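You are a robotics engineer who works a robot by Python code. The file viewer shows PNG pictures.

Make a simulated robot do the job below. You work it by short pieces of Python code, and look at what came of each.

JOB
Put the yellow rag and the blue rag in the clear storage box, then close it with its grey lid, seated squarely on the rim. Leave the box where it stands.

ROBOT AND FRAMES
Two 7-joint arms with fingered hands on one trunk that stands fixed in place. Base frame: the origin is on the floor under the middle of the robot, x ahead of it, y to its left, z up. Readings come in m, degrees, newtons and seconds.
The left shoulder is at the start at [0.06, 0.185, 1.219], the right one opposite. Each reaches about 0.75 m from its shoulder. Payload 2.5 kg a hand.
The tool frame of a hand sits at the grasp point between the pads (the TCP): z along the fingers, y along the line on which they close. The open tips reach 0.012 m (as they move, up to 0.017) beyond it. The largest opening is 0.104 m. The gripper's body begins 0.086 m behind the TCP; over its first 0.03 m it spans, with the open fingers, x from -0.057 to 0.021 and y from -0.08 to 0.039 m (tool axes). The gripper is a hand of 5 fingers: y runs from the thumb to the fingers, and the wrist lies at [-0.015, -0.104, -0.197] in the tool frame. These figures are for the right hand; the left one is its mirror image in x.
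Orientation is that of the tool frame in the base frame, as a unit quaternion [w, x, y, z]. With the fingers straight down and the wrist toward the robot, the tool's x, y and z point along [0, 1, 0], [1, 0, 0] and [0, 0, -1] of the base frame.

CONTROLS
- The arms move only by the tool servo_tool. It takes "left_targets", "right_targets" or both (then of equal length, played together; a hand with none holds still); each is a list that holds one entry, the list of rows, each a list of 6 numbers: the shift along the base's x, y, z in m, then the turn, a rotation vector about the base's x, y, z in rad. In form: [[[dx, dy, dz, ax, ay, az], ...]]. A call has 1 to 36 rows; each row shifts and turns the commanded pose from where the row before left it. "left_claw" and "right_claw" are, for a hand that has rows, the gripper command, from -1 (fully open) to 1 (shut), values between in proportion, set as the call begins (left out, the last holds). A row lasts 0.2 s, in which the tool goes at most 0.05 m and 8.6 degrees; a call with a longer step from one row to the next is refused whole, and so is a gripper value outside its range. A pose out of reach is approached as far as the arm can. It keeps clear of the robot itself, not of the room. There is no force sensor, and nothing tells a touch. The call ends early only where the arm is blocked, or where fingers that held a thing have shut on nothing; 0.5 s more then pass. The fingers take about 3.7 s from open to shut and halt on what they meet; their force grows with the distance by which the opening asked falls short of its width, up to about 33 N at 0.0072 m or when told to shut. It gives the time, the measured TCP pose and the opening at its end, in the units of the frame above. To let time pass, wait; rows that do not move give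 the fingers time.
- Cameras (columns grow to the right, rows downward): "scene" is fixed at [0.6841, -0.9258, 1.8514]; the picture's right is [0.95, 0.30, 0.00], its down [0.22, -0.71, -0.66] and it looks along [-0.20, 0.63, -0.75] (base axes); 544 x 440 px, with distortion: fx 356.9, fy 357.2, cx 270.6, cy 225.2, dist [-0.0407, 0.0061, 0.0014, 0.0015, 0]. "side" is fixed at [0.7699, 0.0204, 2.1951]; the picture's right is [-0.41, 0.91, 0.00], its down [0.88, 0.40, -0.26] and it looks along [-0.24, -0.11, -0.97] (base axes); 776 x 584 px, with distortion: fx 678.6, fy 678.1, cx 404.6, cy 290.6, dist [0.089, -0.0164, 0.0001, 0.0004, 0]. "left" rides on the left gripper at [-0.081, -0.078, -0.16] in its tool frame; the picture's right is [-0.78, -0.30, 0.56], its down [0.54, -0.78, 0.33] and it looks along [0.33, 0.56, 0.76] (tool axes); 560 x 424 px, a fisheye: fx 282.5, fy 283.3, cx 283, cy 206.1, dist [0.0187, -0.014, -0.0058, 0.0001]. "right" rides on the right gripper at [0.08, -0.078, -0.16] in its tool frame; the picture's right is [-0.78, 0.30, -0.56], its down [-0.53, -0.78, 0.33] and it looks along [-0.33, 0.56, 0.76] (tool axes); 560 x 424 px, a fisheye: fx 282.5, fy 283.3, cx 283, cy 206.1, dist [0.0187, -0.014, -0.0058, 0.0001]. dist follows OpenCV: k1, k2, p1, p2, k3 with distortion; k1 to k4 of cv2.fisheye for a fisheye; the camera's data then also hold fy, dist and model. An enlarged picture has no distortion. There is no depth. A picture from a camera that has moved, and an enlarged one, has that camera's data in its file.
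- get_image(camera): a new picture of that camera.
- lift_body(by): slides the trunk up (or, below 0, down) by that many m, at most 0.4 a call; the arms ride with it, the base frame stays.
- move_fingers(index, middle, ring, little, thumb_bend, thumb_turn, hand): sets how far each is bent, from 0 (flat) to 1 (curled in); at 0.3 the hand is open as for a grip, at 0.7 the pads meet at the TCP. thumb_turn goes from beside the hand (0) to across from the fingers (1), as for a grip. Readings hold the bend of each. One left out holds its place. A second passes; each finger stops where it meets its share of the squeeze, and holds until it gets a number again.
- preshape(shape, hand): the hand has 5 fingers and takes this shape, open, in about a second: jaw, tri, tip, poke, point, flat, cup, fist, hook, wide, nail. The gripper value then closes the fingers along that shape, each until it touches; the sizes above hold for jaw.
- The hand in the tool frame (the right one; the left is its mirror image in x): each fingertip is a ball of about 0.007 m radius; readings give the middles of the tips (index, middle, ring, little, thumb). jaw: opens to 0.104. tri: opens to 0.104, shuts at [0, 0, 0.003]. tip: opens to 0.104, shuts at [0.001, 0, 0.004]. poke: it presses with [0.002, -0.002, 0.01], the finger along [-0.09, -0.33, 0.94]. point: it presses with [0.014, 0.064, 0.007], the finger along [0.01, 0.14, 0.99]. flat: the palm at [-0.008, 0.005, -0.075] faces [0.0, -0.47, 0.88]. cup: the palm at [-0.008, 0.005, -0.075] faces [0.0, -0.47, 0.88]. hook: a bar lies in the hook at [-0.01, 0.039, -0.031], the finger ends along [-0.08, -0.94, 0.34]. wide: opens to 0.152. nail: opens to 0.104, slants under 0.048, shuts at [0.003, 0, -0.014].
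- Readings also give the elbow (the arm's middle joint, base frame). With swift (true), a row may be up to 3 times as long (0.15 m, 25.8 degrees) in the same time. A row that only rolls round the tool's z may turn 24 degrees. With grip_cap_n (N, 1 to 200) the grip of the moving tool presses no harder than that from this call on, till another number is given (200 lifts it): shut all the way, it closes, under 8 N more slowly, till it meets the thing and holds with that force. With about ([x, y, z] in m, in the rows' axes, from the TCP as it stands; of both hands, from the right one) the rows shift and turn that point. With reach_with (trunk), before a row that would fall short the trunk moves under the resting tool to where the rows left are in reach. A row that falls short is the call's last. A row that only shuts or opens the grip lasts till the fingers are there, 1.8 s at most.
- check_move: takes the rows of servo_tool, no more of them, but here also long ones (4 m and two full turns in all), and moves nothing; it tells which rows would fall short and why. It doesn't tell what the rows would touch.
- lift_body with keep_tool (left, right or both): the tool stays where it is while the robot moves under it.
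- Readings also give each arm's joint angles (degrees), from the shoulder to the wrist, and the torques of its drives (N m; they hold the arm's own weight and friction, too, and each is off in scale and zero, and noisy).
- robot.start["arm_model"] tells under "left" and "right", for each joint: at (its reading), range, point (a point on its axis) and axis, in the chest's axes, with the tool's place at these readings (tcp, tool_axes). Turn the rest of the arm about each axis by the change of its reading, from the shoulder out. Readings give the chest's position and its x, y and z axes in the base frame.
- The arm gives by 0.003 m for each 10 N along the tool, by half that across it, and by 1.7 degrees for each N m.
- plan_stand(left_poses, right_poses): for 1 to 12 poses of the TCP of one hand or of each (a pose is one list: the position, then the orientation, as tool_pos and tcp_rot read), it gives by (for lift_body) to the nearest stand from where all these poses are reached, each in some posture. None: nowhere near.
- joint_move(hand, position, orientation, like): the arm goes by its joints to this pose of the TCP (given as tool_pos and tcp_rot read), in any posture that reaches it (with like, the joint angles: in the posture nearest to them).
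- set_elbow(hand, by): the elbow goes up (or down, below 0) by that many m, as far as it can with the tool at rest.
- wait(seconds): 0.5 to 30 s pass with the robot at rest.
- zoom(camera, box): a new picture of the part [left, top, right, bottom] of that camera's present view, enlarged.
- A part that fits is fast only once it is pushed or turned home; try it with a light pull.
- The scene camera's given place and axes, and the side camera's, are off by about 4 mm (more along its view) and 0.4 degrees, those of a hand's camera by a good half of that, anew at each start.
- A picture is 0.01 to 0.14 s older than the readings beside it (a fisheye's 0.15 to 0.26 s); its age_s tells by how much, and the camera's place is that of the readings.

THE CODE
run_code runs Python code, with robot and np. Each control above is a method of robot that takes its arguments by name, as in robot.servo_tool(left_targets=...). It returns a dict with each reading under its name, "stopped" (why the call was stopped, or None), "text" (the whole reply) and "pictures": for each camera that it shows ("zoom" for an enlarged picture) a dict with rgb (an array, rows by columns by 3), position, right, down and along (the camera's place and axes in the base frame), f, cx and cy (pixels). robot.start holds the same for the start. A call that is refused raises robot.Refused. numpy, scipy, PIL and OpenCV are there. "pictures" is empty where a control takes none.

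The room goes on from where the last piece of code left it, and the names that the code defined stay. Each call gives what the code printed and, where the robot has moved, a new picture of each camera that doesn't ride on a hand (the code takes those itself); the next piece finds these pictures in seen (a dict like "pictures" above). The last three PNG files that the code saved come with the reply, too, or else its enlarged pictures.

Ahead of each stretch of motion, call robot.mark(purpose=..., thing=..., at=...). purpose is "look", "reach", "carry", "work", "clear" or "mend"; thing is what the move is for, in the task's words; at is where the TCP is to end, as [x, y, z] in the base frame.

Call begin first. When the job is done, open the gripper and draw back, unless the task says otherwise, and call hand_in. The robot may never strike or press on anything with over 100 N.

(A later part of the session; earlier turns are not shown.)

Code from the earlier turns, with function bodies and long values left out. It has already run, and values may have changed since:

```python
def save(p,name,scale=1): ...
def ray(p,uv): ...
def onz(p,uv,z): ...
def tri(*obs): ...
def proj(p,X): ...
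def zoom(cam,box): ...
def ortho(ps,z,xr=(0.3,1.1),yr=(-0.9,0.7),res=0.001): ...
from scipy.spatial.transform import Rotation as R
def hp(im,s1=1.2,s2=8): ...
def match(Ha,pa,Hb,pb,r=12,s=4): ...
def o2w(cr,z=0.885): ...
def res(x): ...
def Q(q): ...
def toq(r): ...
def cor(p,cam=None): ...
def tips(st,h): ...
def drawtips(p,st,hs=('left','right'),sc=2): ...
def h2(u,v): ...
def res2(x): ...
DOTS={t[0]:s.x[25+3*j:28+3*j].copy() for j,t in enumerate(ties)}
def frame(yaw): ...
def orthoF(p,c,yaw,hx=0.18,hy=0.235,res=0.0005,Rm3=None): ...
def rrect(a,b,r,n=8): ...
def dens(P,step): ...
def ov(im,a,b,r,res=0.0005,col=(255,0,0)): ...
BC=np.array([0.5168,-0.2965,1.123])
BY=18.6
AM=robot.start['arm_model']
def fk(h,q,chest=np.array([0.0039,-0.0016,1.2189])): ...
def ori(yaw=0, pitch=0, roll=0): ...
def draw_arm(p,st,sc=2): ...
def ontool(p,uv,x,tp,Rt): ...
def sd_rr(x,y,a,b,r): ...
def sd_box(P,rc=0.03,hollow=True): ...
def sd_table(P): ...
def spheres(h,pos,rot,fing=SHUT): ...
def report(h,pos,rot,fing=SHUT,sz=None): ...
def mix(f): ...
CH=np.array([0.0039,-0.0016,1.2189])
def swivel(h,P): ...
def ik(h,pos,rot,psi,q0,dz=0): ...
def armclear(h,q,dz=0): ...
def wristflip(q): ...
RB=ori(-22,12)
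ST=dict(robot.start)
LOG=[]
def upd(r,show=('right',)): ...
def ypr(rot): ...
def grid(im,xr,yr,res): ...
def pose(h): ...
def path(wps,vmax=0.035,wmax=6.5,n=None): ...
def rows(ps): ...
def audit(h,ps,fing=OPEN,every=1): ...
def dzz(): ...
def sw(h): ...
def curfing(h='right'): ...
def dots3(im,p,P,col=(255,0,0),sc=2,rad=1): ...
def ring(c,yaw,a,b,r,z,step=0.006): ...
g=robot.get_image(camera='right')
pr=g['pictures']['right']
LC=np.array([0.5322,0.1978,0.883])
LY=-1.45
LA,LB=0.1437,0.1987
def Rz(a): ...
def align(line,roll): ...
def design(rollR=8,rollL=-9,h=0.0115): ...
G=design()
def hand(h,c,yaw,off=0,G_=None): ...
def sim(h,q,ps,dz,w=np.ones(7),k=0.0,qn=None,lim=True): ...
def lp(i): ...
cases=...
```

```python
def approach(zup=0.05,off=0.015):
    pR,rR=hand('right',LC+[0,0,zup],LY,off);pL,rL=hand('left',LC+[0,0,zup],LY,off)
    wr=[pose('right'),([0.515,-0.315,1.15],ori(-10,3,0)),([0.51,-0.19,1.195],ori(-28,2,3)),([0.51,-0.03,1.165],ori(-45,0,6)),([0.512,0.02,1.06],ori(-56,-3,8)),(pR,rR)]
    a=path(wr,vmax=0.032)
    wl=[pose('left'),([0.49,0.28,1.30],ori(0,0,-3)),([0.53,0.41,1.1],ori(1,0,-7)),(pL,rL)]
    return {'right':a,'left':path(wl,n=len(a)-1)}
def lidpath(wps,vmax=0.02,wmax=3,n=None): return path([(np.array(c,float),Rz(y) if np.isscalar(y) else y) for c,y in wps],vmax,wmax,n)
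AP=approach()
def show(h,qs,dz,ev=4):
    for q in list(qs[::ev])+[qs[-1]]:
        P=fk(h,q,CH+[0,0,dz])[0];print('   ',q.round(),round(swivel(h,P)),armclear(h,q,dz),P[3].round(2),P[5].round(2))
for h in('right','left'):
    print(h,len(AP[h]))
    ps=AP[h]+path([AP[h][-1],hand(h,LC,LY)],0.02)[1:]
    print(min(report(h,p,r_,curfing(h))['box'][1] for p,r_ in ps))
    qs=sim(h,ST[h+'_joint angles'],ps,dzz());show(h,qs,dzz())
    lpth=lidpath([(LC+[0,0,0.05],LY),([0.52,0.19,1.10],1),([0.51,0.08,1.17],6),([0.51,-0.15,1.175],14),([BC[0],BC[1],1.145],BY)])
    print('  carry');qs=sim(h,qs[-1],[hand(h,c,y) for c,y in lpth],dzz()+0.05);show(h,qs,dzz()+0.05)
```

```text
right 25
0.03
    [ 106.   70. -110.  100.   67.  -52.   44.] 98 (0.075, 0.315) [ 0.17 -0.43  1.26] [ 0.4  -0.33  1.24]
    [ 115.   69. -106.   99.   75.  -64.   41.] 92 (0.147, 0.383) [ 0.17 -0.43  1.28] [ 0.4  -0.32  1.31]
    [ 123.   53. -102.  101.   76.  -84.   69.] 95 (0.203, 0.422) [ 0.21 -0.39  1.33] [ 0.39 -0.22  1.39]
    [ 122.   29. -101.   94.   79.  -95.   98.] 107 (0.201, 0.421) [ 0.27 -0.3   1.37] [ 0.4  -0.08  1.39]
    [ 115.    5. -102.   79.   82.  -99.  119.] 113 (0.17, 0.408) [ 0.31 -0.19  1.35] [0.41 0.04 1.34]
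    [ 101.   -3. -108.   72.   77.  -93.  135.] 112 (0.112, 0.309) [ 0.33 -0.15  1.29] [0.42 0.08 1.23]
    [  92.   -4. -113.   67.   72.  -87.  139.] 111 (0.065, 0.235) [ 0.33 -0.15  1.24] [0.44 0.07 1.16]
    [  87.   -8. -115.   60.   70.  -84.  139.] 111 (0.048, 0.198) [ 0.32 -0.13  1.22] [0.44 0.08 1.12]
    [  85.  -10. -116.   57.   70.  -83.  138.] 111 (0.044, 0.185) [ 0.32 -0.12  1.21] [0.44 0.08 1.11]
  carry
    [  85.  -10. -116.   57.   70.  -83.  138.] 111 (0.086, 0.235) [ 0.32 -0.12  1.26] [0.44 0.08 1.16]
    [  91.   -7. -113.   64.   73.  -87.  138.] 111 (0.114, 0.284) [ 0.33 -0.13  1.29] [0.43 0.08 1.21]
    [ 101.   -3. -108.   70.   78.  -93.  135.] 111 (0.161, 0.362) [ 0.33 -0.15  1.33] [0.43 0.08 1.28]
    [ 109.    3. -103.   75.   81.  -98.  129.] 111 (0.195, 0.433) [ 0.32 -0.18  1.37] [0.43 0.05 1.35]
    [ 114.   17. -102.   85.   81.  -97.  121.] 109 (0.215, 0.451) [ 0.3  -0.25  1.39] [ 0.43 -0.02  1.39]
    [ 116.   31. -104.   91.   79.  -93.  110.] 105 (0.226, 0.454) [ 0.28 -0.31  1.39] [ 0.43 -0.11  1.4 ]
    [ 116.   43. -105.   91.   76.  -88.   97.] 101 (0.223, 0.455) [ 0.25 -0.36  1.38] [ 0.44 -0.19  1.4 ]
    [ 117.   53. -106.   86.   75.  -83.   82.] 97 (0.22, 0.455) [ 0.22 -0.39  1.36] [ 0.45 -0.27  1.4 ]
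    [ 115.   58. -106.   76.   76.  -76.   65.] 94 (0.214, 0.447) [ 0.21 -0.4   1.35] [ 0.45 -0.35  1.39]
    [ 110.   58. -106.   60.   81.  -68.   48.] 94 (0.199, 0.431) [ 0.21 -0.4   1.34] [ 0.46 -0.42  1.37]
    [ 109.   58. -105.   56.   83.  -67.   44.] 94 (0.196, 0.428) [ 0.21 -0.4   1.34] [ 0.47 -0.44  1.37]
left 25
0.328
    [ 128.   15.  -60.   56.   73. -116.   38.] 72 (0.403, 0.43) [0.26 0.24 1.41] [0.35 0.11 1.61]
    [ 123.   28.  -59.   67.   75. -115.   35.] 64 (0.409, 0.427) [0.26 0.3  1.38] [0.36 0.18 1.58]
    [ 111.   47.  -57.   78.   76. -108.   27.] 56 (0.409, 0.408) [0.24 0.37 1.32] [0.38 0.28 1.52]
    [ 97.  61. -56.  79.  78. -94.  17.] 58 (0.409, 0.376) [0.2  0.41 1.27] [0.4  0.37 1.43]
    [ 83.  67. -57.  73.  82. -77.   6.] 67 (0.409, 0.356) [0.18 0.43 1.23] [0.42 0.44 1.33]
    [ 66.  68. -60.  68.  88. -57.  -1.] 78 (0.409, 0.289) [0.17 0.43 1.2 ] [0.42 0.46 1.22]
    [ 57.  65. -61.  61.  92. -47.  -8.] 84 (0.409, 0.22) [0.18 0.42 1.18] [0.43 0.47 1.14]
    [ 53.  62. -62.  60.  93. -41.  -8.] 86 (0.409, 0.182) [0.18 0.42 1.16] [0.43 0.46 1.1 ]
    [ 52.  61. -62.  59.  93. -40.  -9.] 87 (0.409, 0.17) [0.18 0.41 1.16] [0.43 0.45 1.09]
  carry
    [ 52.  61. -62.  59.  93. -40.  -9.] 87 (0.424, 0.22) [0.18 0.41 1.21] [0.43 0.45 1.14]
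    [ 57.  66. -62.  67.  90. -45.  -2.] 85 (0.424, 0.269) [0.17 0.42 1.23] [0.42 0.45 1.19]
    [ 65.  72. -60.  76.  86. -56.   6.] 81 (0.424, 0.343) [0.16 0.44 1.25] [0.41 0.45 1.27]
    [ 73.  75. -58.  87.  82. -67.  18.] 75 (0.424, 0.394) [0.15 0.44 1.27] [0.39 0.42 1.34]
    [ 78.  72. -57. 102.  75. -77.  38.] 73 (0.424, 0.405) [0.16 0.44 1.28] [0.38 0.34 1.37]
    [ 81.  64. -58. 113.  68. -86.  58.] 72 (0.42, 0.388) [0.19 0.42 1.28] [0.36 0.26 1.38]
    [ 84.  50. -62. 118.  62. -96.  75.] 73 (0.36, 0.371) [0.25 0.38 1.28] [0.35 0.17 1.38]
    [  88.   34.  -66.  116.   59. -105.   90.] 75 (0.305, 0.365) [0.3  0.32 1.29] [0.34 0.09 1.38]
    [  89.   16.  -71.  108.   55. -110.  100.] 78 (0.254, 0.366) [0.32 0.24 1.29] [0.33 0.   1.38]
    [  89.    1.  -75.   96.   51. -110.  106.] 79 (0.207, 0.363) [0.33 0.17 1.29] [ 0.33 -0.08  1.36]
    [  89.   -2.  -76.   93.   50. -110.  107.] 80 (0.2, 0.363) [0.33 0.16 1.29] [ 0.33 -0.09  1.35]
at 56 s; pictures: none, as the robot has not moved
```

```python
AP=approach(0.04,0.012)
rl,rr_=rows(AP['left']),rows(AP['right'])
ck=robot.check_move(left_targets=[rl],right_targets=[rr_])['text'];print(ck)
if ck.startswith('every row'):
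    robot.mark(purpose='reach',thing='grey lid',at=hand('right',LC,LY)[0].round(3).tolist())
    r=upd(robot.servo_tool(left_targets=[rl],right_targets=[rr_]),('right','left'))
    print(sw('right'),sw('left'),armclear('right',ST['right_joint angles'],dzz()))
    for h in('right','left'): print(h,pose(h)[0]-AP[h][-1][0],np.degrees((pose(h)[1]*AP[h][-1][1].inv()).as_rotvec()))
pr=robot.get_image(camera='right')['pictures']['right'];pl=robot.get_image(camera='left')['pictures']['left']
for n,p,c in(('a',pr,'right'),('b',pl,'left')):
    p=cor(p,c);im=drawtips(p,ST);dots3(im,p,ring(LC,LY,LA,LB,0.043,0.904,0.01));dots3(im,p,ring(LC,LY,LA,LB,0.043,0.883,0.01),(0,0,255));dots3(im,p,np.array([DOTS[k] for k in 'bcdefijn']),(0,255,0));save(im,n+'.png')
```

```text
every row is in reach
left fingertips at the last pose, as now bent (base frame): [[0.595, 0.415, 0.935], [0.595, 0.432, 0.931], [0.596, 0.449, 0.933], [0.592, 0.467, 0.949], [0.478, 0.419, 0.934]]
right fingertips at the last pose, as now bent (base frame): [[0.546, -0.021, 0.935], [0.526, -0.02, 0.933], [0.506, -0.021, 0.935], [0.501, -0.046, 0.944], [0.492, 0.072, 0.948]]
t 62.1 stopped: None chest [0.0054, 0.0026, 1.2387]
{"left joints allow a turn about the tool's z of": [30.0, -100.0], "right joints allow a turn about the tool's z of": [30.0, -120.0]}
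  right [0.5173, 0.0131, 0.941] [-61.6  -4.4   8.5] gap 0.0949 q [79.1, -0.8, -95.2, 67.5, 52.1, -97.4, 133.9] elbow [0.323, -0.162, 1.185] tq [8.55, -0.31, 4.91, 0.15, -0.56, -0.36, -0.01]
   bend [0.42, 0.51, 0.59, 0.45, 0.34, 0.94] tips [[0.0067, 0.0443, 0.0036], [-0.0116, 0.0322, 0.0034], [-0.028, 0.0225, 0.0006], [-0.0425, 0.0415, -0.0126], [0.0047, -0.0664, -0.001]]
  left [0.5369, 0.4186, 0.9361] [ 1.3  0.5 -9.1] gap 0.1038 q [68.4, 66.1, -81.7, 62.5, 101.6, -38.8, -7.6] elbow [0.1804, 0.4263, 1.1921] tq [12.81, 3.07, 6.86, -0.39, 0.19, 0.6, -0.03]
   bend [0.3, 0.3, 0.3, 0.3, 0.3, 0.97] tips [[-0.0064, 0.0583, 0.0028], [0.0111, 0.0594, 0.0036], [0.0277, 0.0596, 0.0003], [0.0434, 0.0576, -0.0193], [-0.0003, -0.0589, 0.0011]]
88.39816714066767 95.52615021830525 (0.017, 0.224)
right [-0.0034 -0.0002  0.0003] [ 0.0152 -0.1715  0.1385]
left [-0.001  -0.0008 -0.0003] [-0.0644 -0.1323  0.1392]
at 62 s; pictures: scene, side, a.png, b.png
```

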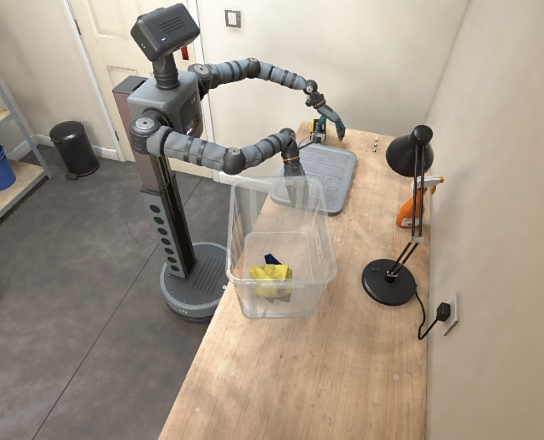

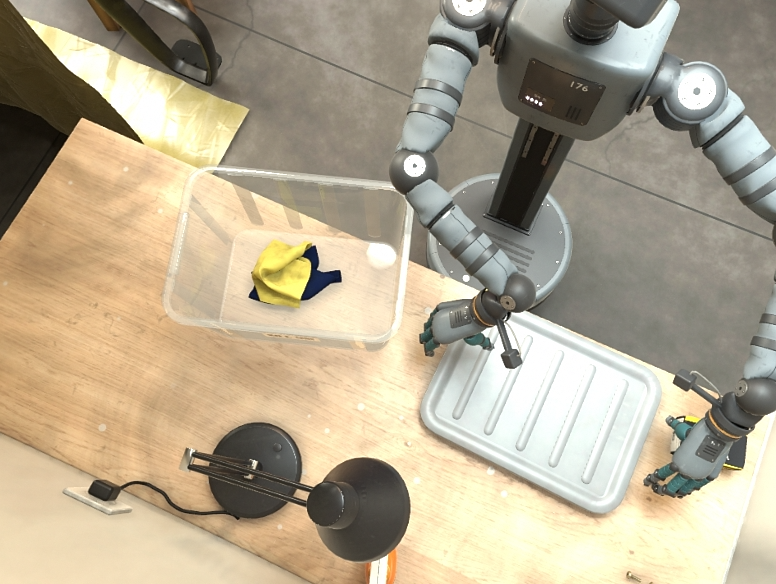

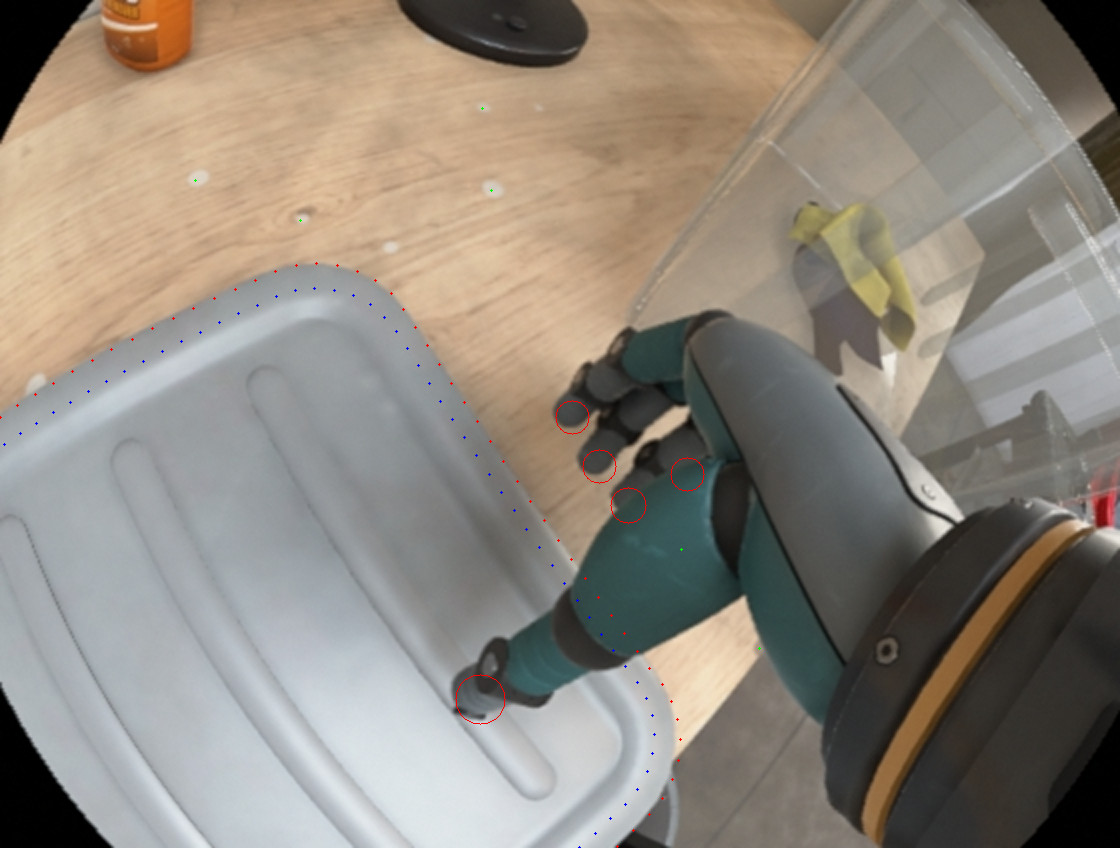

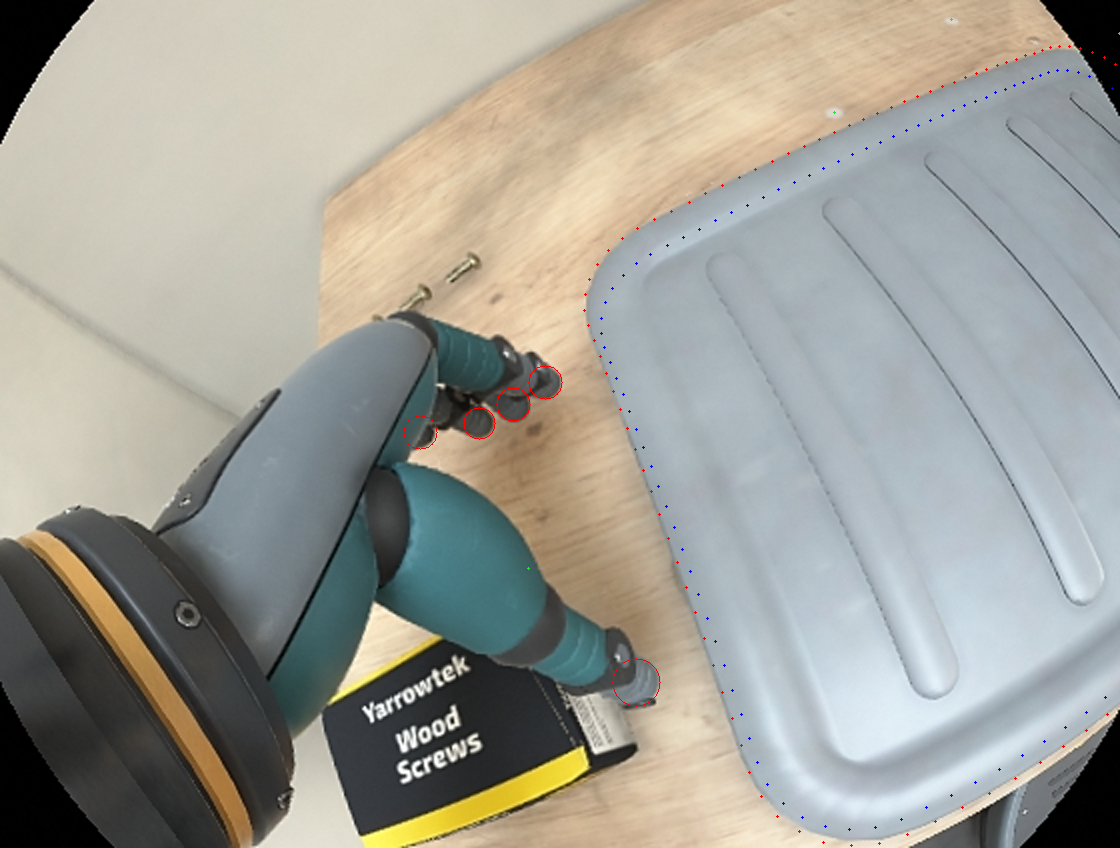

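```python
m0={h:pose(h) for h in('left','right')}
r=upd(robot.set_elbow(hand='right',by=0.065),('right','left'));print(sw('right'),armclear('right',ST['right_joint angles'],dzz()))
EST={h:((m0[h][0]+pose(h)[0]+AP[h][-1][0])/3,R.concatenate([m0[h][1],pose(h)[1],AP[h][-1][1]]).mean()) for h in m0}
def both(P,gain=0.3,show=('right','left'),check=True,**kw):
    rl,rr_=rows(P['left']),rows(P['right'])
    if check:
        ck=robot.check_move(left_targets=[rl],right_targets=[rr_])['text']
        if not ck.startswith('every row'): print(ck);raise RuntimeError('not in reach')
    r=upd(robot.servo_tool(left_targets=[rl],right_targets=[rr_],**kw),show)
    for h in('right','left'):
        e=pose(h)[0]-P[h][-1][0];w=(pose(h)[1]*P[h][-1][1].inv()).as_rotvec();print(h,'err',e,np.degrees(w),'swivel',round(sw(h)),armclear(h,ST[h+'_joint angles'],dzz()))
        EST[h]=(P[h][-1][0]+gain*e,R.from_rotvec(gain*w)*P[h][-1][1])
    return r
if sw('right')>108:
    P={h:path([EST[h],hand(h,LC+[0,0,0.008],LY,0.010),hand(h,LC,LY,0.002)],n=7) for h in EST}
    r=both(P)
    for h in EST: print(h,Rz(LY).inv().apply(tips(ST,h)-LC))
zr=zoom('right',[230,170,370,380]);zl=zoom('left',[220,160,360,380]);save(zr,'a.png',2);save(zl,'b.png',2)
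```

```text
t 63.3 stopped: None chest [0.0054, 0.003, 1.2384]
  right [0.5176, 0.0136, 0.941] [-61.6  -4.3   8.4] gap 0.0949 q [93.9, -5.4, -118.7, 67.3, 75.9, -82.8, 141.0] elbow [0.3249, -0.1419, 1.247] tq [8.47, 0.61, 4.44, -1.93, -0.57, -0.49, -0.09]
   bend [0.42, 0.51, 0.59, 0.45, 0.34, 0.94] tips [[0.0067, 0.0443, 0.0036], [-0.0116, 0.0322, 0.0034], [-0.028, 0.0225, 0.0006], [-0.0425, 0.0415, -0.0126], [0.0047, -0.0664, -0.001]]
  left [0.5369, 0.4191, 0.9361] [ 1.3  0.5 -9.2] gap 0.1038 q [68.4, 66.1, -81.7, 62.5, 101.6, -38.9, -7.5] elbow [0.1804, 0.4263, 1.1921] tq [12.57, 2.84, 6.81, -0.13, 0.1, 0.67, 0.03]
   bend [0.3, 0.3, 0.3, 0.3, 0.3, 0.97] tips [[-0.0064, 0.0583, 0.0028], [0.0111, 0.0594, 0.0036], [0.0277, 0.0596, 0.0003], [0.0434, 0.0576, -0.0193], [-0.0003, -0.0589, 0.0011]]
117.15617356444751 (0.069, 0.225)
t 65.2 stopped: None chest [0.0055, 0.0028, 1.239]
{"left joints allow a turn about the tool's z of": [20.0, 0.0], "right joints allow a turn about the tool's z of": [20.0, -170.0]}
  right [0.5225, 0.0238, 0.9012] [-62.1  -4.3   8.3] gap 0.0949 q [81.4, -7.2, -109.9, 57.9, 62.5, -86.0, 137.3] elbow [0.3207, -0.1311, 1.1904] tq [8.69, -0.57, 3.56, -0.91, -0.61, -0.31, -0.02]
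   bend [0.42, 0.51, 0.59, 0.45, 0.34, 0.94] tips [[0.0067, 0.0443, 0.0036], [-0.0116, 0.0322, 0.0034], [-0.028, 0.0225, 0.0006], [-0.0425, 0.0415, -0.0126], [0.0047, -0.0664, -0.001]]
  left [0.537, 0.4116, 0.8957] [ 1.3  0.5 -9.2] gap 0.1038 q [63.5, 62.8, -82.1, 59.4, 103.4, -33.6, -9.7] elbow [0.1895, 0.418, 1.1795] tq [12.6, 3.24, 6.6, -0.32, 0.13, 0.58, -0.02]
   bend [0.3, 0.3, 0.3, 0.3, 0.3, 0.97] tips [[-0.0064, 0.0583, 0.0028], [0.0111, 0.0594, 0.0036], [0.0277, 0.0596, 0.0003], [0.0434, 0.0576, -0.0193], [-0.0003, -0.0589, 0.0011]]
right err [0.0015 0.0005 0.0005] [-0.1085 -0.0497 -0.3611] swivel 103 (0.029, 0.185)
left err [-0.0007  0.0022 -0.0007] [-0.1461 -0.0524  0.1325] swivel 98 (0.409, 0.172)
left [[ 0.058   0.21    0.0114]
 [ 0.0582  0.2272  0.0078]
 [ 0.0576  0.2441  0.0085]
 [ 0.0545  0.2626  0.0253]
 [-0.0594  0.2104  0.0112]]
right [[ 0.0229 -0.2087  0.0123]
 [ 0.001  -0.2072  0.0108]
 [-0.0182 -0.2071  0.0119]
 [-0.0224 -0.2324  0.0214]
 [-0.0344 -0.1147  0.0248]]
at 65 s; pictures: scene, side, a.png, b.png
```

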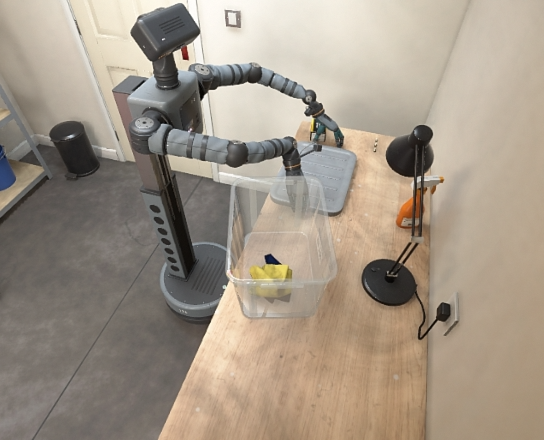

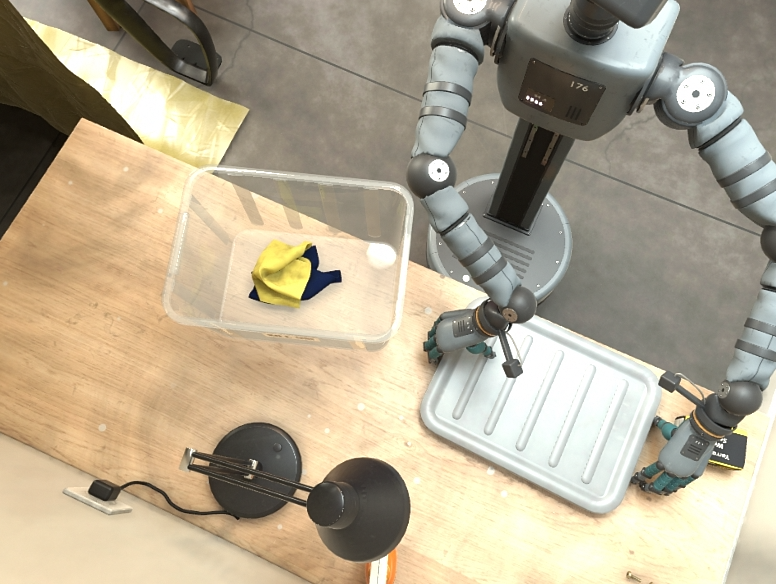

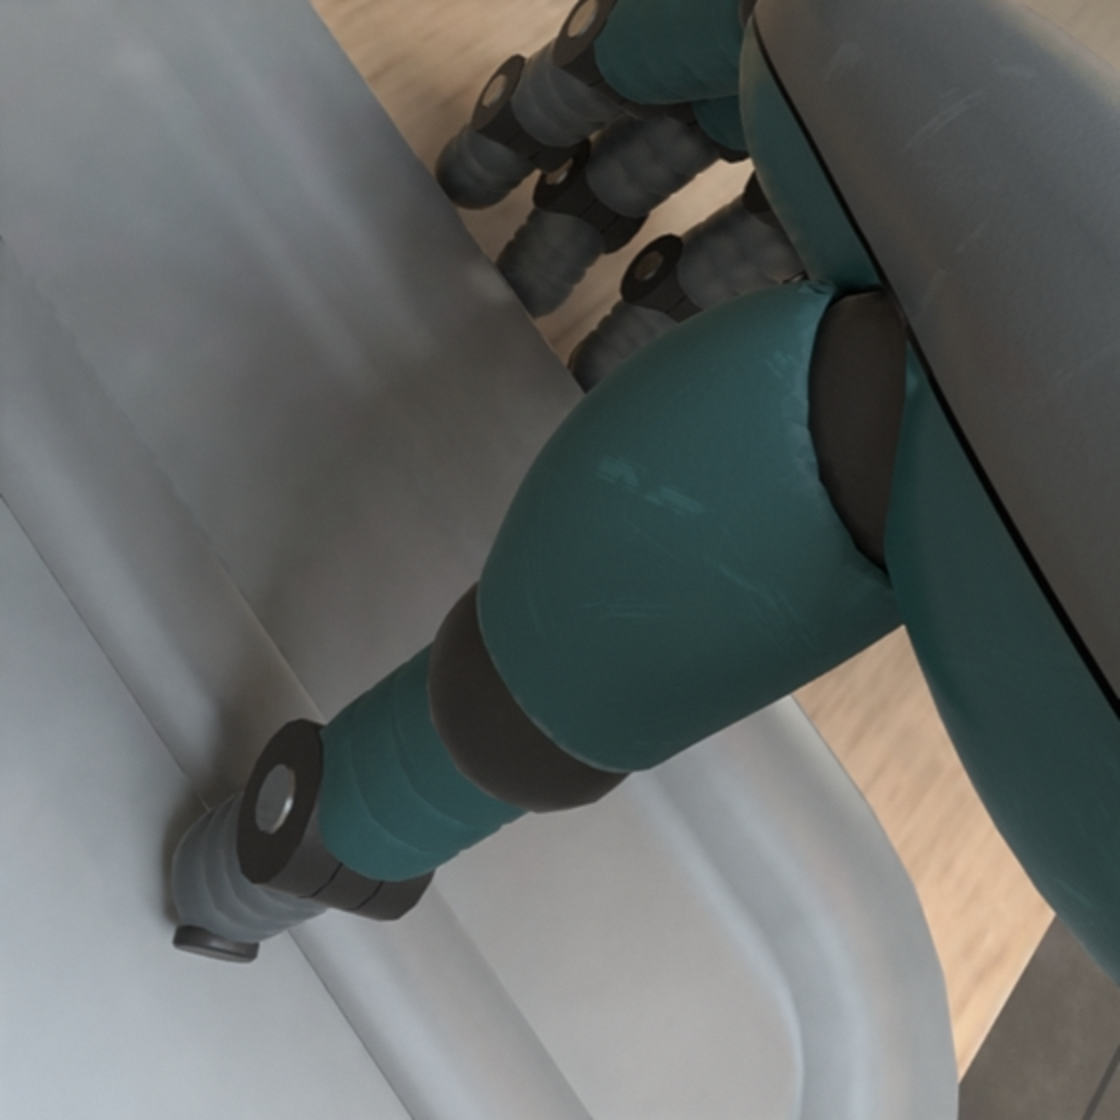

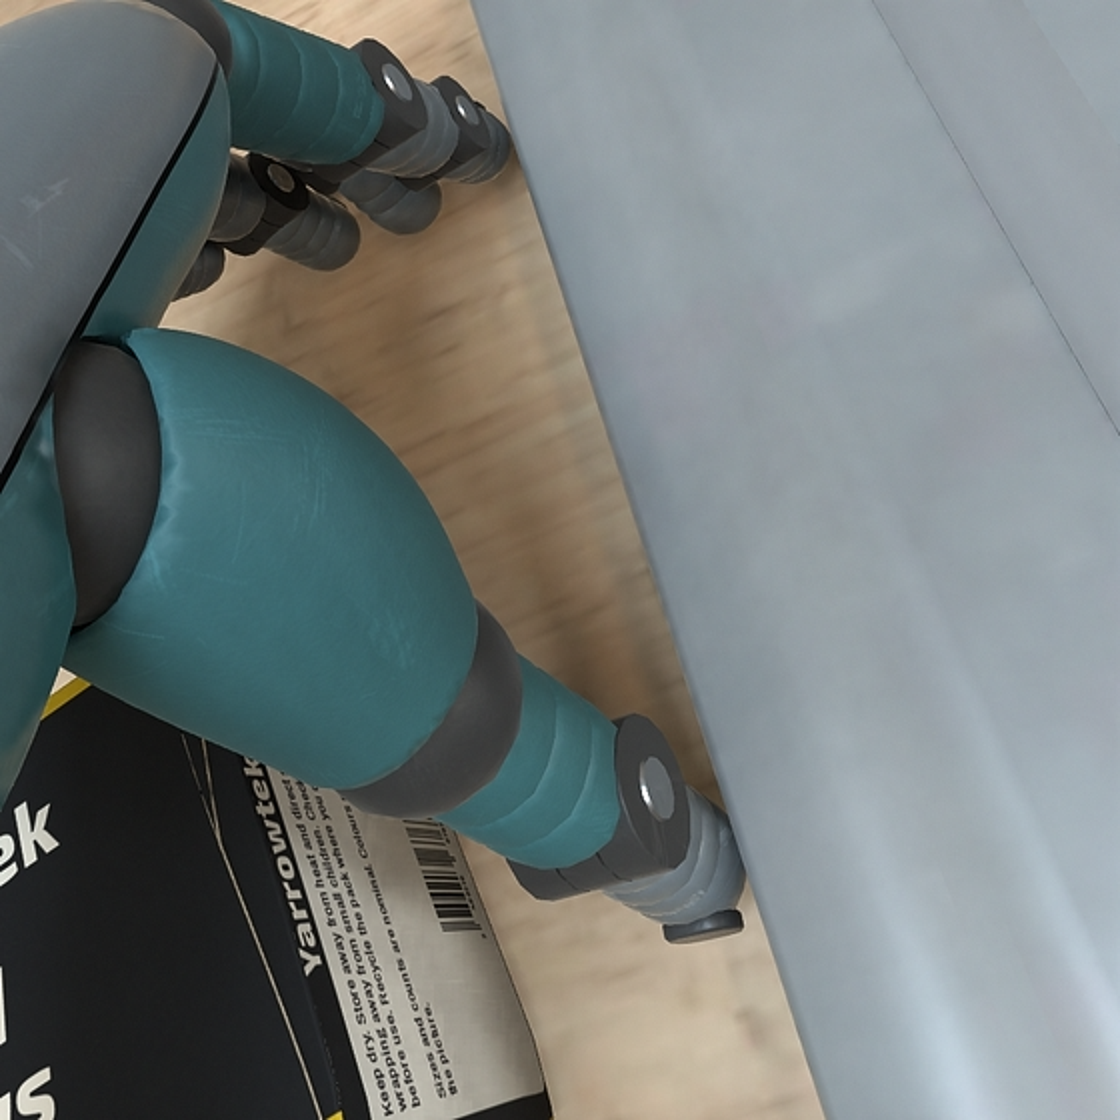

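```python
r=upd(robot.move_fingers(hand='right',index=0.435,thumb_bend=0.08))
B4=dict(ST)
P={h:path([EST[h],hand(h,LC,LY,-0.0035 if h=='left' else -0.003)],n=4) for h in EST}
r=both(P)
def force(h,base):
    P_,A,t,Rm=fk(h,ST[h+'_joint angles']);c=t+Rm@(np.array(ST[h+'_fingertips'])[:3].mean(0) if h=='right' else np.zeros(3))
    J=np.cross(A,c-P_);d=np.array(ST[h+'_joint torques'])-base[h+'_joint torques'];w=1/np.array([.6,.6,.5,.4,.12,.12,.06])
    return np.linalg.lstsq(J*w[:,None],d*w,rcond=None)[0].round(1),d.round(2)
for h in EST: print(h,Rz(LY).inv().apply(tips(ST,h)-LC),'defl',np.array(ST[h+'_fingertips'])-B4[h+'_fingertips'],force(h,B4))
zr=zoom('right',[230,170,370,380]);zl=zoom('left',[220,160,360,380]);save(zr,'a.png',2);save(zl,'b.png',2)
```

```text
t 66.0 stopped: None chest [0.0055, 0.0028, 1.239]
  right [0.5225, 0.0236, 0.9014] [-62.1  -4.3   8.3] gap 0.1039 q [81.4, -7.1, -109.9, 58.0, 62.5, -86.0, 137.3] elbow [0.3199, -0.1338, 1.1906] tq [8.62, -0.07, 3.99, -0.77, -0.55, -0.4, -0.04]
   bend [0.43, 0.51, 0.59, 0.45, 0.06, 0.93] tips [[0.0062, 0.0422, 0.0036], [-0.0116, 0.0322, 0.0034], [-0.028, 0.0225, 0.0006], [-0.0425, 0.0415, -0.0126], [0.005, -0.0765, -0.0063]]
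t 67.3 stopped: None chest [0.0057, 0.0029, 1.2383]
{"left joints allow a turn about the tool's z of": [0.0, 0.0], "right joints allow a turn about the tool's z of": [20.0, -170.0]}
  right [0.5226, 0.0255, 0.9017] [-62.1  -4.2   8.3] gap 0.1045 q [78.0, -7.0, -103.7, 57.2, 56.2, -89.4, 135.4] elbow [0.3173, -0.135, 1.1773] tq [8.73, -1.41, 4.58, 0.97, -0.32, 0.32, 0.02]
   bend [0.42, 0.51, 0.57, 0.45, 0.06, 0.93] tips [[0.0065, 0.0432, 0.0046], [-0.0125, 0.0321, 0.0039], [-0.0288, 0.0234, 0.0008], [-0.0425, 0.0415, -0.0126], [0.005, -0.0765, -0.0063]]
  left [0.538, 0.4063, 0.8989] [ 1.4  0.5 -9.2] gap 0.104 q [64.1, 63.2, -82.9, 61.2, 101.6, -33.2, -7.0] elbow [0.1873, 0.4165, 1.179] tq [13.16, 1.92, 7.02, 0.89, 0.66, 0.64, 0.07]
   bend [0.3, 0.3, 0.3, 0.3, 0.3, 0.98] tips [[-0.0046, 0.0588, 0.0041], [0.0111, 0.0594, 0.0036], [0.0277, 0.0596, 0.0003], [0.0434, 0.0576, -0.0193], [0.0022, -0.0594, 0.0021]]
right err [ 0.0015 -0.0028  0.001 ] [-0.2192 -0.0778 -0.3681] swivel 95 (0.017, 0.184)
left err [0.0005 0.0024 0.0025] [-0.14   -0.0456  0.2122] swivel 98 (0.409, 0.173)
left [[ 0.0595  0.2064  0.013 ]
 [ 0.0593  0.222   0.011 ]
 [ 0.0587  0.2389  0.0117]
 [ 0.0556  0.2574  0.0285]
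 [-0.0589  0.2074  0.013 ]] defl [[ 0.0018  0.0005  0.0013]
 [ 0.      0.      0.    ]
 [ 0.      0.      0.    ]
 [ 0.      0.      0.    ]
 [ 0.0025 -0.0005  0.001 ]] (array([ 0.2, -3. ,  0.8]), array([ 0.15, -1.54,  0.51,  1.14,  0.53, -0.01,  0.1 ]))
right [[ 0.0223 -0.206   0.0119]
 [ 0.0003 -0.2058  0.0107]
 [-0.0184 -0.2066  0.0121]
 [-0.0223 -0.2307  0.022 ]
 [-0.0396 -0.1048  0.0312]] defl [[ 0.0003  0.001   0.001 ]
 [-0.0009 -0.0001  0.0005]
 [-0.0008  0.0009  0.0002]
 [ 0.      0.      0.    ]
 [ 0.      0.      0.    ]] (array([-0.5,  3.6,  0.4]), array([ 0.11, -1.34,  0.59,  1.74,  0.23,  0.72,  0.06]))
at 67 s; pictures: scene, side, a.png, b.png
```

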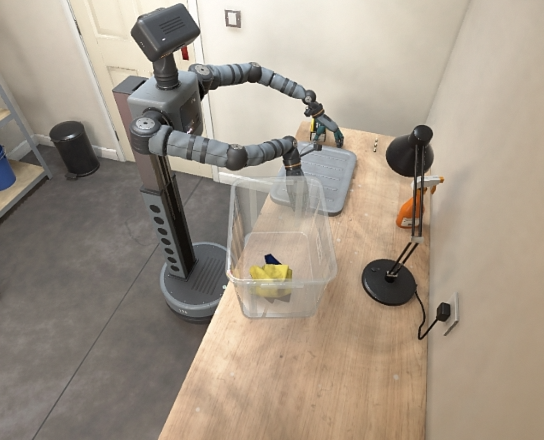

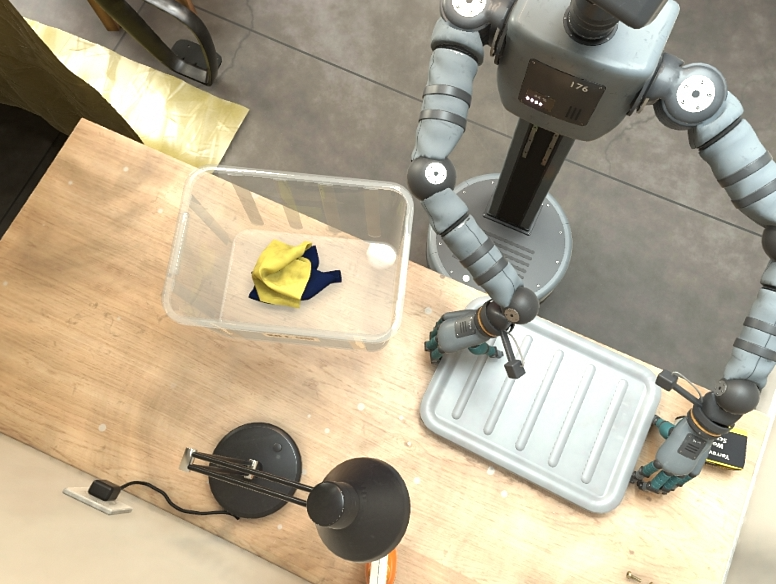

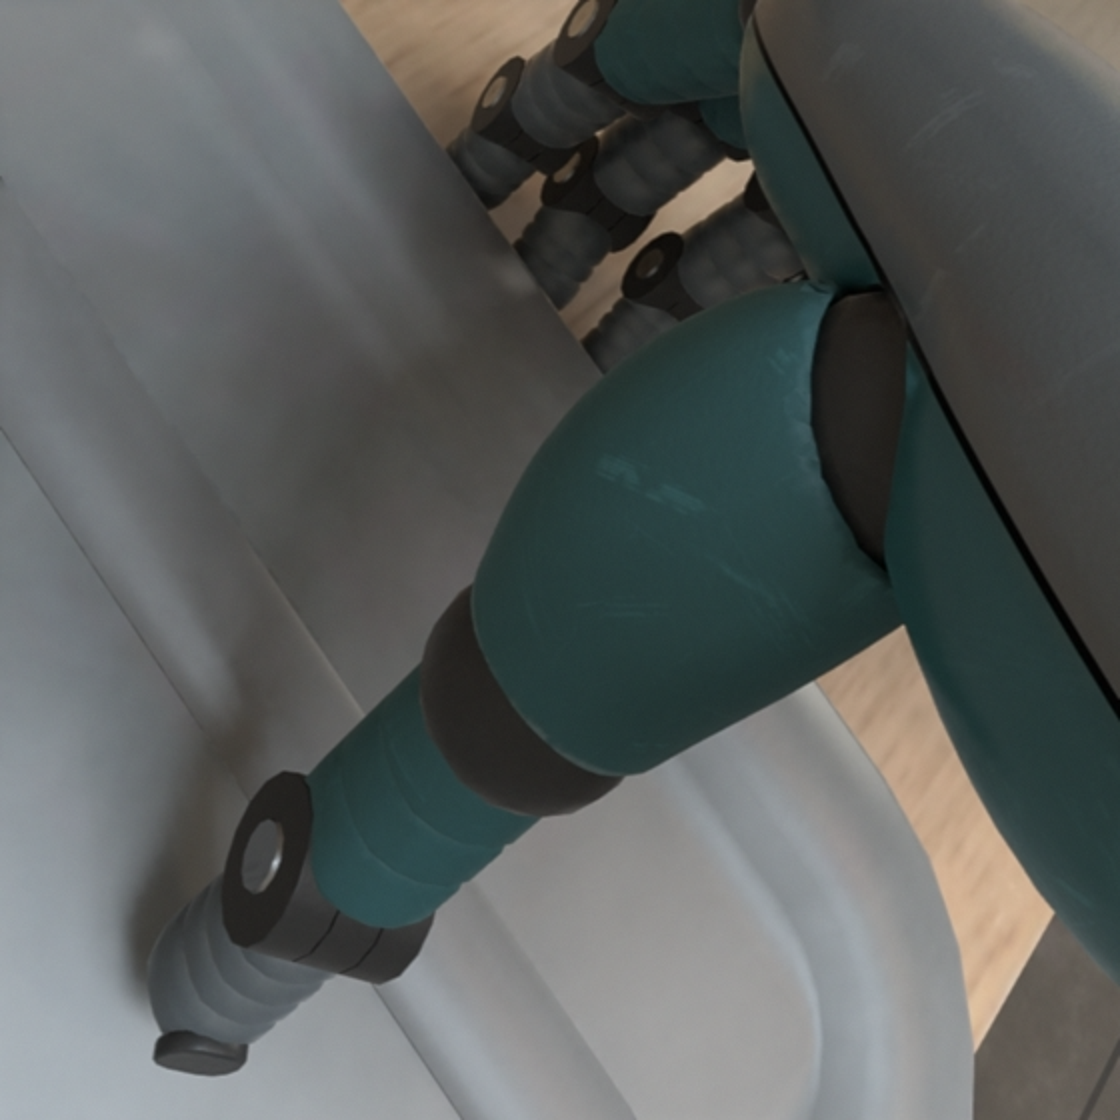

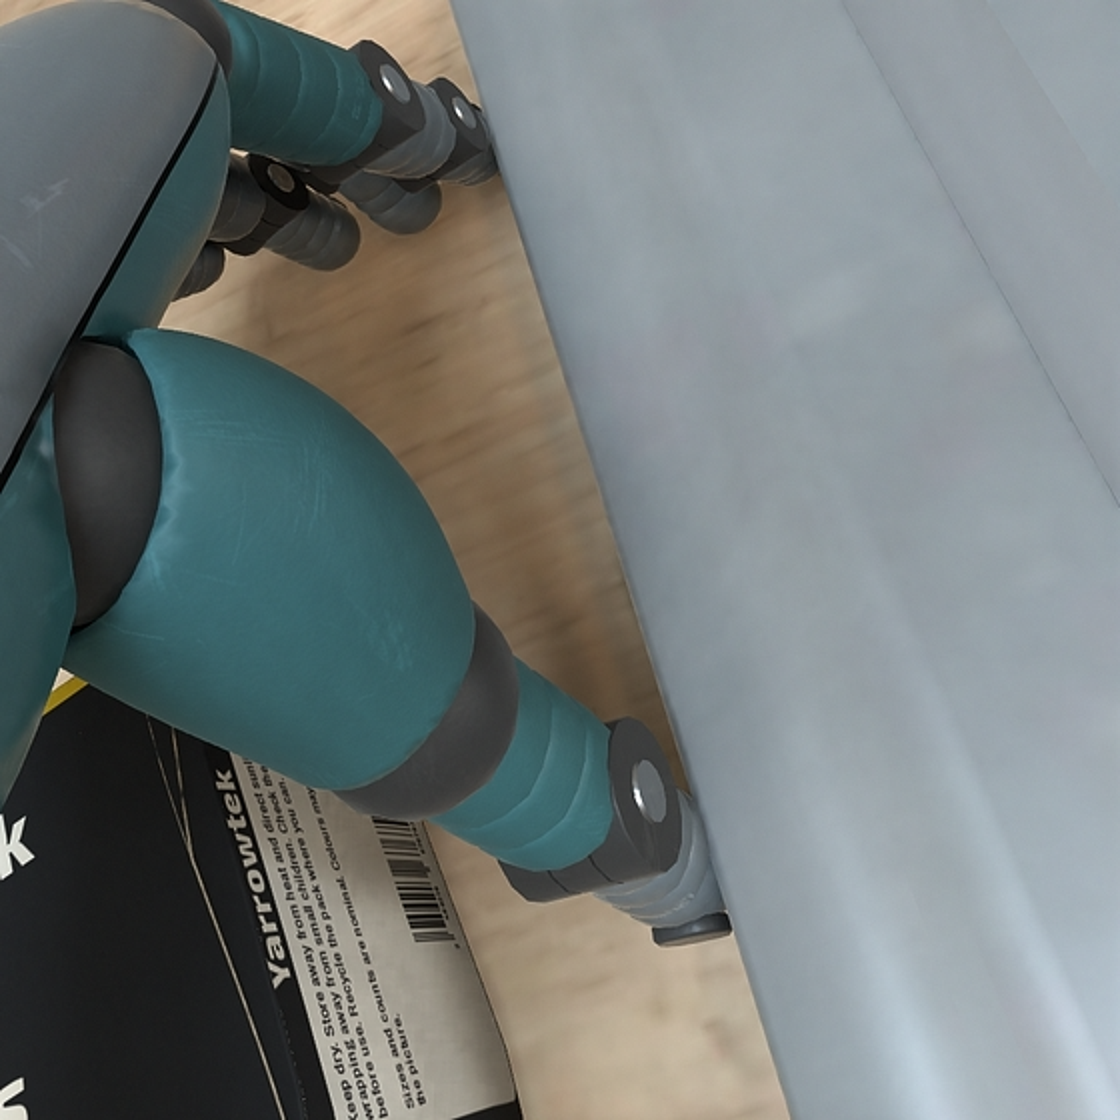

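```python
ey=frame(LY)[1]
P={h:[(EST[h][0]+ey*d*f,EST[h][1]) for f in (0,0.5,1)] for h,d in(('left',-0.0045),('right',0.003))}
r=both(P,gain=0.5)
for h in EST: print(h,Rz(LY).inv().apply(tips(ST,h)-LC),'defl',np.array(ST[h+'_fingertips'])-B4[h+'_fingertips'],force(h,B4))
SQ=dict(ST)
robot.mark(purpose='carry',thing='grey lid',at=hand('right',[BC[0],BC[1],1.103],BY)[0].round(3).tolist())
r=upd(robot.lift_body(by=0.05),('right','left'));print(ST['trunk travel left (down, up)'])
for h in EST: print(h,Rz(LY).inv().apply(tips(ST,h)-LC),'defl',np.array(ST[h+'_fingertips'])-B4[h+'_fingertips'],force(h,B4),armclear(h,ST[h+'_joint angles'],dzz()))
zr=zoom('right',[230,170,370,380]);zl=zoom('left',[220,160,360,380]);save(np.hstack([zr['rgb'],zl['rgb']]),'a.png',1.5)
zs=zoom('scene',[250,105,390,230]);save(zs,'b.png',2)
```

```text
t 68.2 stopped: None chest [0.0051, 0.0031, 1.2389]
{"left joints allow a turn about the tool's z of": [0.0, 0.0], "right joints allow a turn about the tool's z of": [20.0, -120.0]}
  right [0.5236, 0.0266, 0.9009] [-62.2  -4.    8.1] gap 0.1045 q [75.5, -7.1, -99.5, 55.9, 51.8, -91.2, 133.3] elbow [0.317, -0.1333, 1.169] tq [8.23, -3.23, 5.59, 1.83, -0.09, 1.34, -0.09]
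   bend [0.42, 0.5, 0.57, 0.45, 0.06, 0.93] tips [[0.0054, 0.0428, 0.0041], [-0.0115, 0.033, 0.0037], [-0.0275, 0.024, -0.0005], [-0.0425, 0.0415, -0.0126], [0.005, -0.0765, -0.0063]]
  left [0.5378, 0.4053, 0.898] [ 1.7  0.5 -8.8] gap 0.0982 q [64.2, 63.2, -83.3, 61.8, 100.4, -32.6, -5.6] elbow [0.1827, 0.4182, 1.1798] tq [12.52, -1.35, 6.4, 2.37, 1.28, 0.12, 0.18]
   bend [0.3, 0.3, 0.3, 0.3, 0.33, 0.99] tips [[-0.0046, 0.0588, 0.0041], [0.0111, 0.0594, 0.0036], [0.0277, 0.0596, 0.0003], [0.0434, 0.0576, -0.0193], [0.0024, -0.0602, 0.0011]]
right err [ 0.002  -0.0039 -0.0001] [-0.396   0.0063 -0.3761] swivel 90 (0.011, 0.184)
left err [0.0002 0.0052 0.0008] [ 0.3053 -0.0825  0.4799] swivel 99 (0.409, 0.172)
left [[ 0.0594  0.2058  0.0122]
 [ 0.0591  0.2214  0.0103]
 [ 0.0583  0.2383  0.011 ]
 [ 0.0551  0.2566  0.028 ]
 [-0.0599  0.2063  0.013 ]] defl [[ 0.0018  0.0005  0.0013]
 [ 0.      0.      0.    ]
 [ 0.      0.      0.    ]
 [ 0.      0.      0.    ]
 [ 0.0027 -0.0013  0.    ]] (array([-0.3, -7.7, -1.1]), array([-0.49, -4.81, -0.11,  2.62,  1.15, -0.53,  0.21]))
right [[ 0.022  -0.2053  0.0116]
 [ 0.0025 -0.205   0.0103]
 [-0.0161 -0.2055  0.0129]
 [-0.0215 -0.2295  0.0215]
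 [-0.0385 -0.1036  0.0302]] defl [[-0.0008  0.0006  0.0005]
 [ 0.0001  0.0008  0.0003]
 [ 0.0005  0.0015 -0.0011]
 [ 0.      0.      0.    ]
 [ 0.      0.      0.    ]] (array([ 0.4,  7.6, -1. ]), array([-0.39, -3.16,  1.6 ,  2.6 ,  0.46,  1.74, -0.05]))
t 69.4 stopped: None chest [0.0053, 0.0042, 1.288]
  right [0.5221, 0.0269, 0.9501] [-62.2  -4.2   7.9] gap 0.1033 q [75.4, -6.8, -99.5, 56.1, 51.7, -91.2, 133.4] elbow [0.3161, -0.1327, 1.2189] tq [9.47, -3.83, 7.06, 3.08, -0.17, 1.69, 0.04]
   bend [0.43, 0.52, 0.59, 0.45, 0.06, 0.93] tips [[0.0041, 0.0416, 0.0048], [-0.0125, 0.0311, 0.0027], [-0.0296, 0.0224, -0.0001], [-0.0425, 0.0415, -0.0126], [0.005, -0.0765, -0.0063]]
  left [0.5364, 0.4057, 0.9473] [ 1.4  0.4 -8.8] gap 0.0982 q [63.6, 63.3, -82.5, 61.7, 100.8, -33.0, -6.6] elbow [0.1856, 0.4162, 1.2283] tq [14.32, -1.39, 7.29, 3.27, 1.69, 0.49, 0.31]
   bend [0.3, 0.3, 0.3, 0.3, 0.34, 0.99] tips [[-0.0061, 0.0589, 0.0036], [0.0111, 0.0594, 0.0036], [0.0277, 0.0596, 0.0003], [0.0434, 0.0576, -0.0193], [0.0001, -0.0588, 0.0014]]
[-0.844, 0.006]
left [[ 0.0581  0.2044  0.0621]
 [ 0.0578  0.2214  0.0594]
 [ 0.0571  0.2383  0.0602]
 [ 0.054   0.2567  0.0771]
 [-0.0598  0.2048  0.0625]] defl [[0.0003 0.0006 0.0008]
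 [0.     0.     0.    ]
 [0.     0.     0.    ]
 [0.     0.     0.    ]
 [0.0004 0.0001 0.0003]] (array([-0.2, -9.2,  2.7]), array([ 1.31, -4.85,  0.78,  3.52,  1.56, -0.16,  0.34])) (0.424, 0.221)
right [[ 0.0188 -0.2045  0.0599]
 [-0.0009 -0.2037  0.0605]
 [-0.0202 -0.2048  0.0615]
 [-0.023  -0.2292  0.0707]
 [-0.0399 -0.1033  0.0796]] defl [[-0.0021 -0.0006  0.0012]
 [-0.0009 -0.0011 -0.0007]
 [-0.0016 -0.0001 -0.0007]
 [ 0.      0.      0.    ]
 [ 0.      0.      0.    ]] (array([ 0. , 10.2,  2.1]), array([ 0.85, -3.76,  3.07,  3.85,  0.38,  2.09,  0.08])) (0.054, 0.232)
at 70 s; pictures: scene, side, a.png, b.png
```

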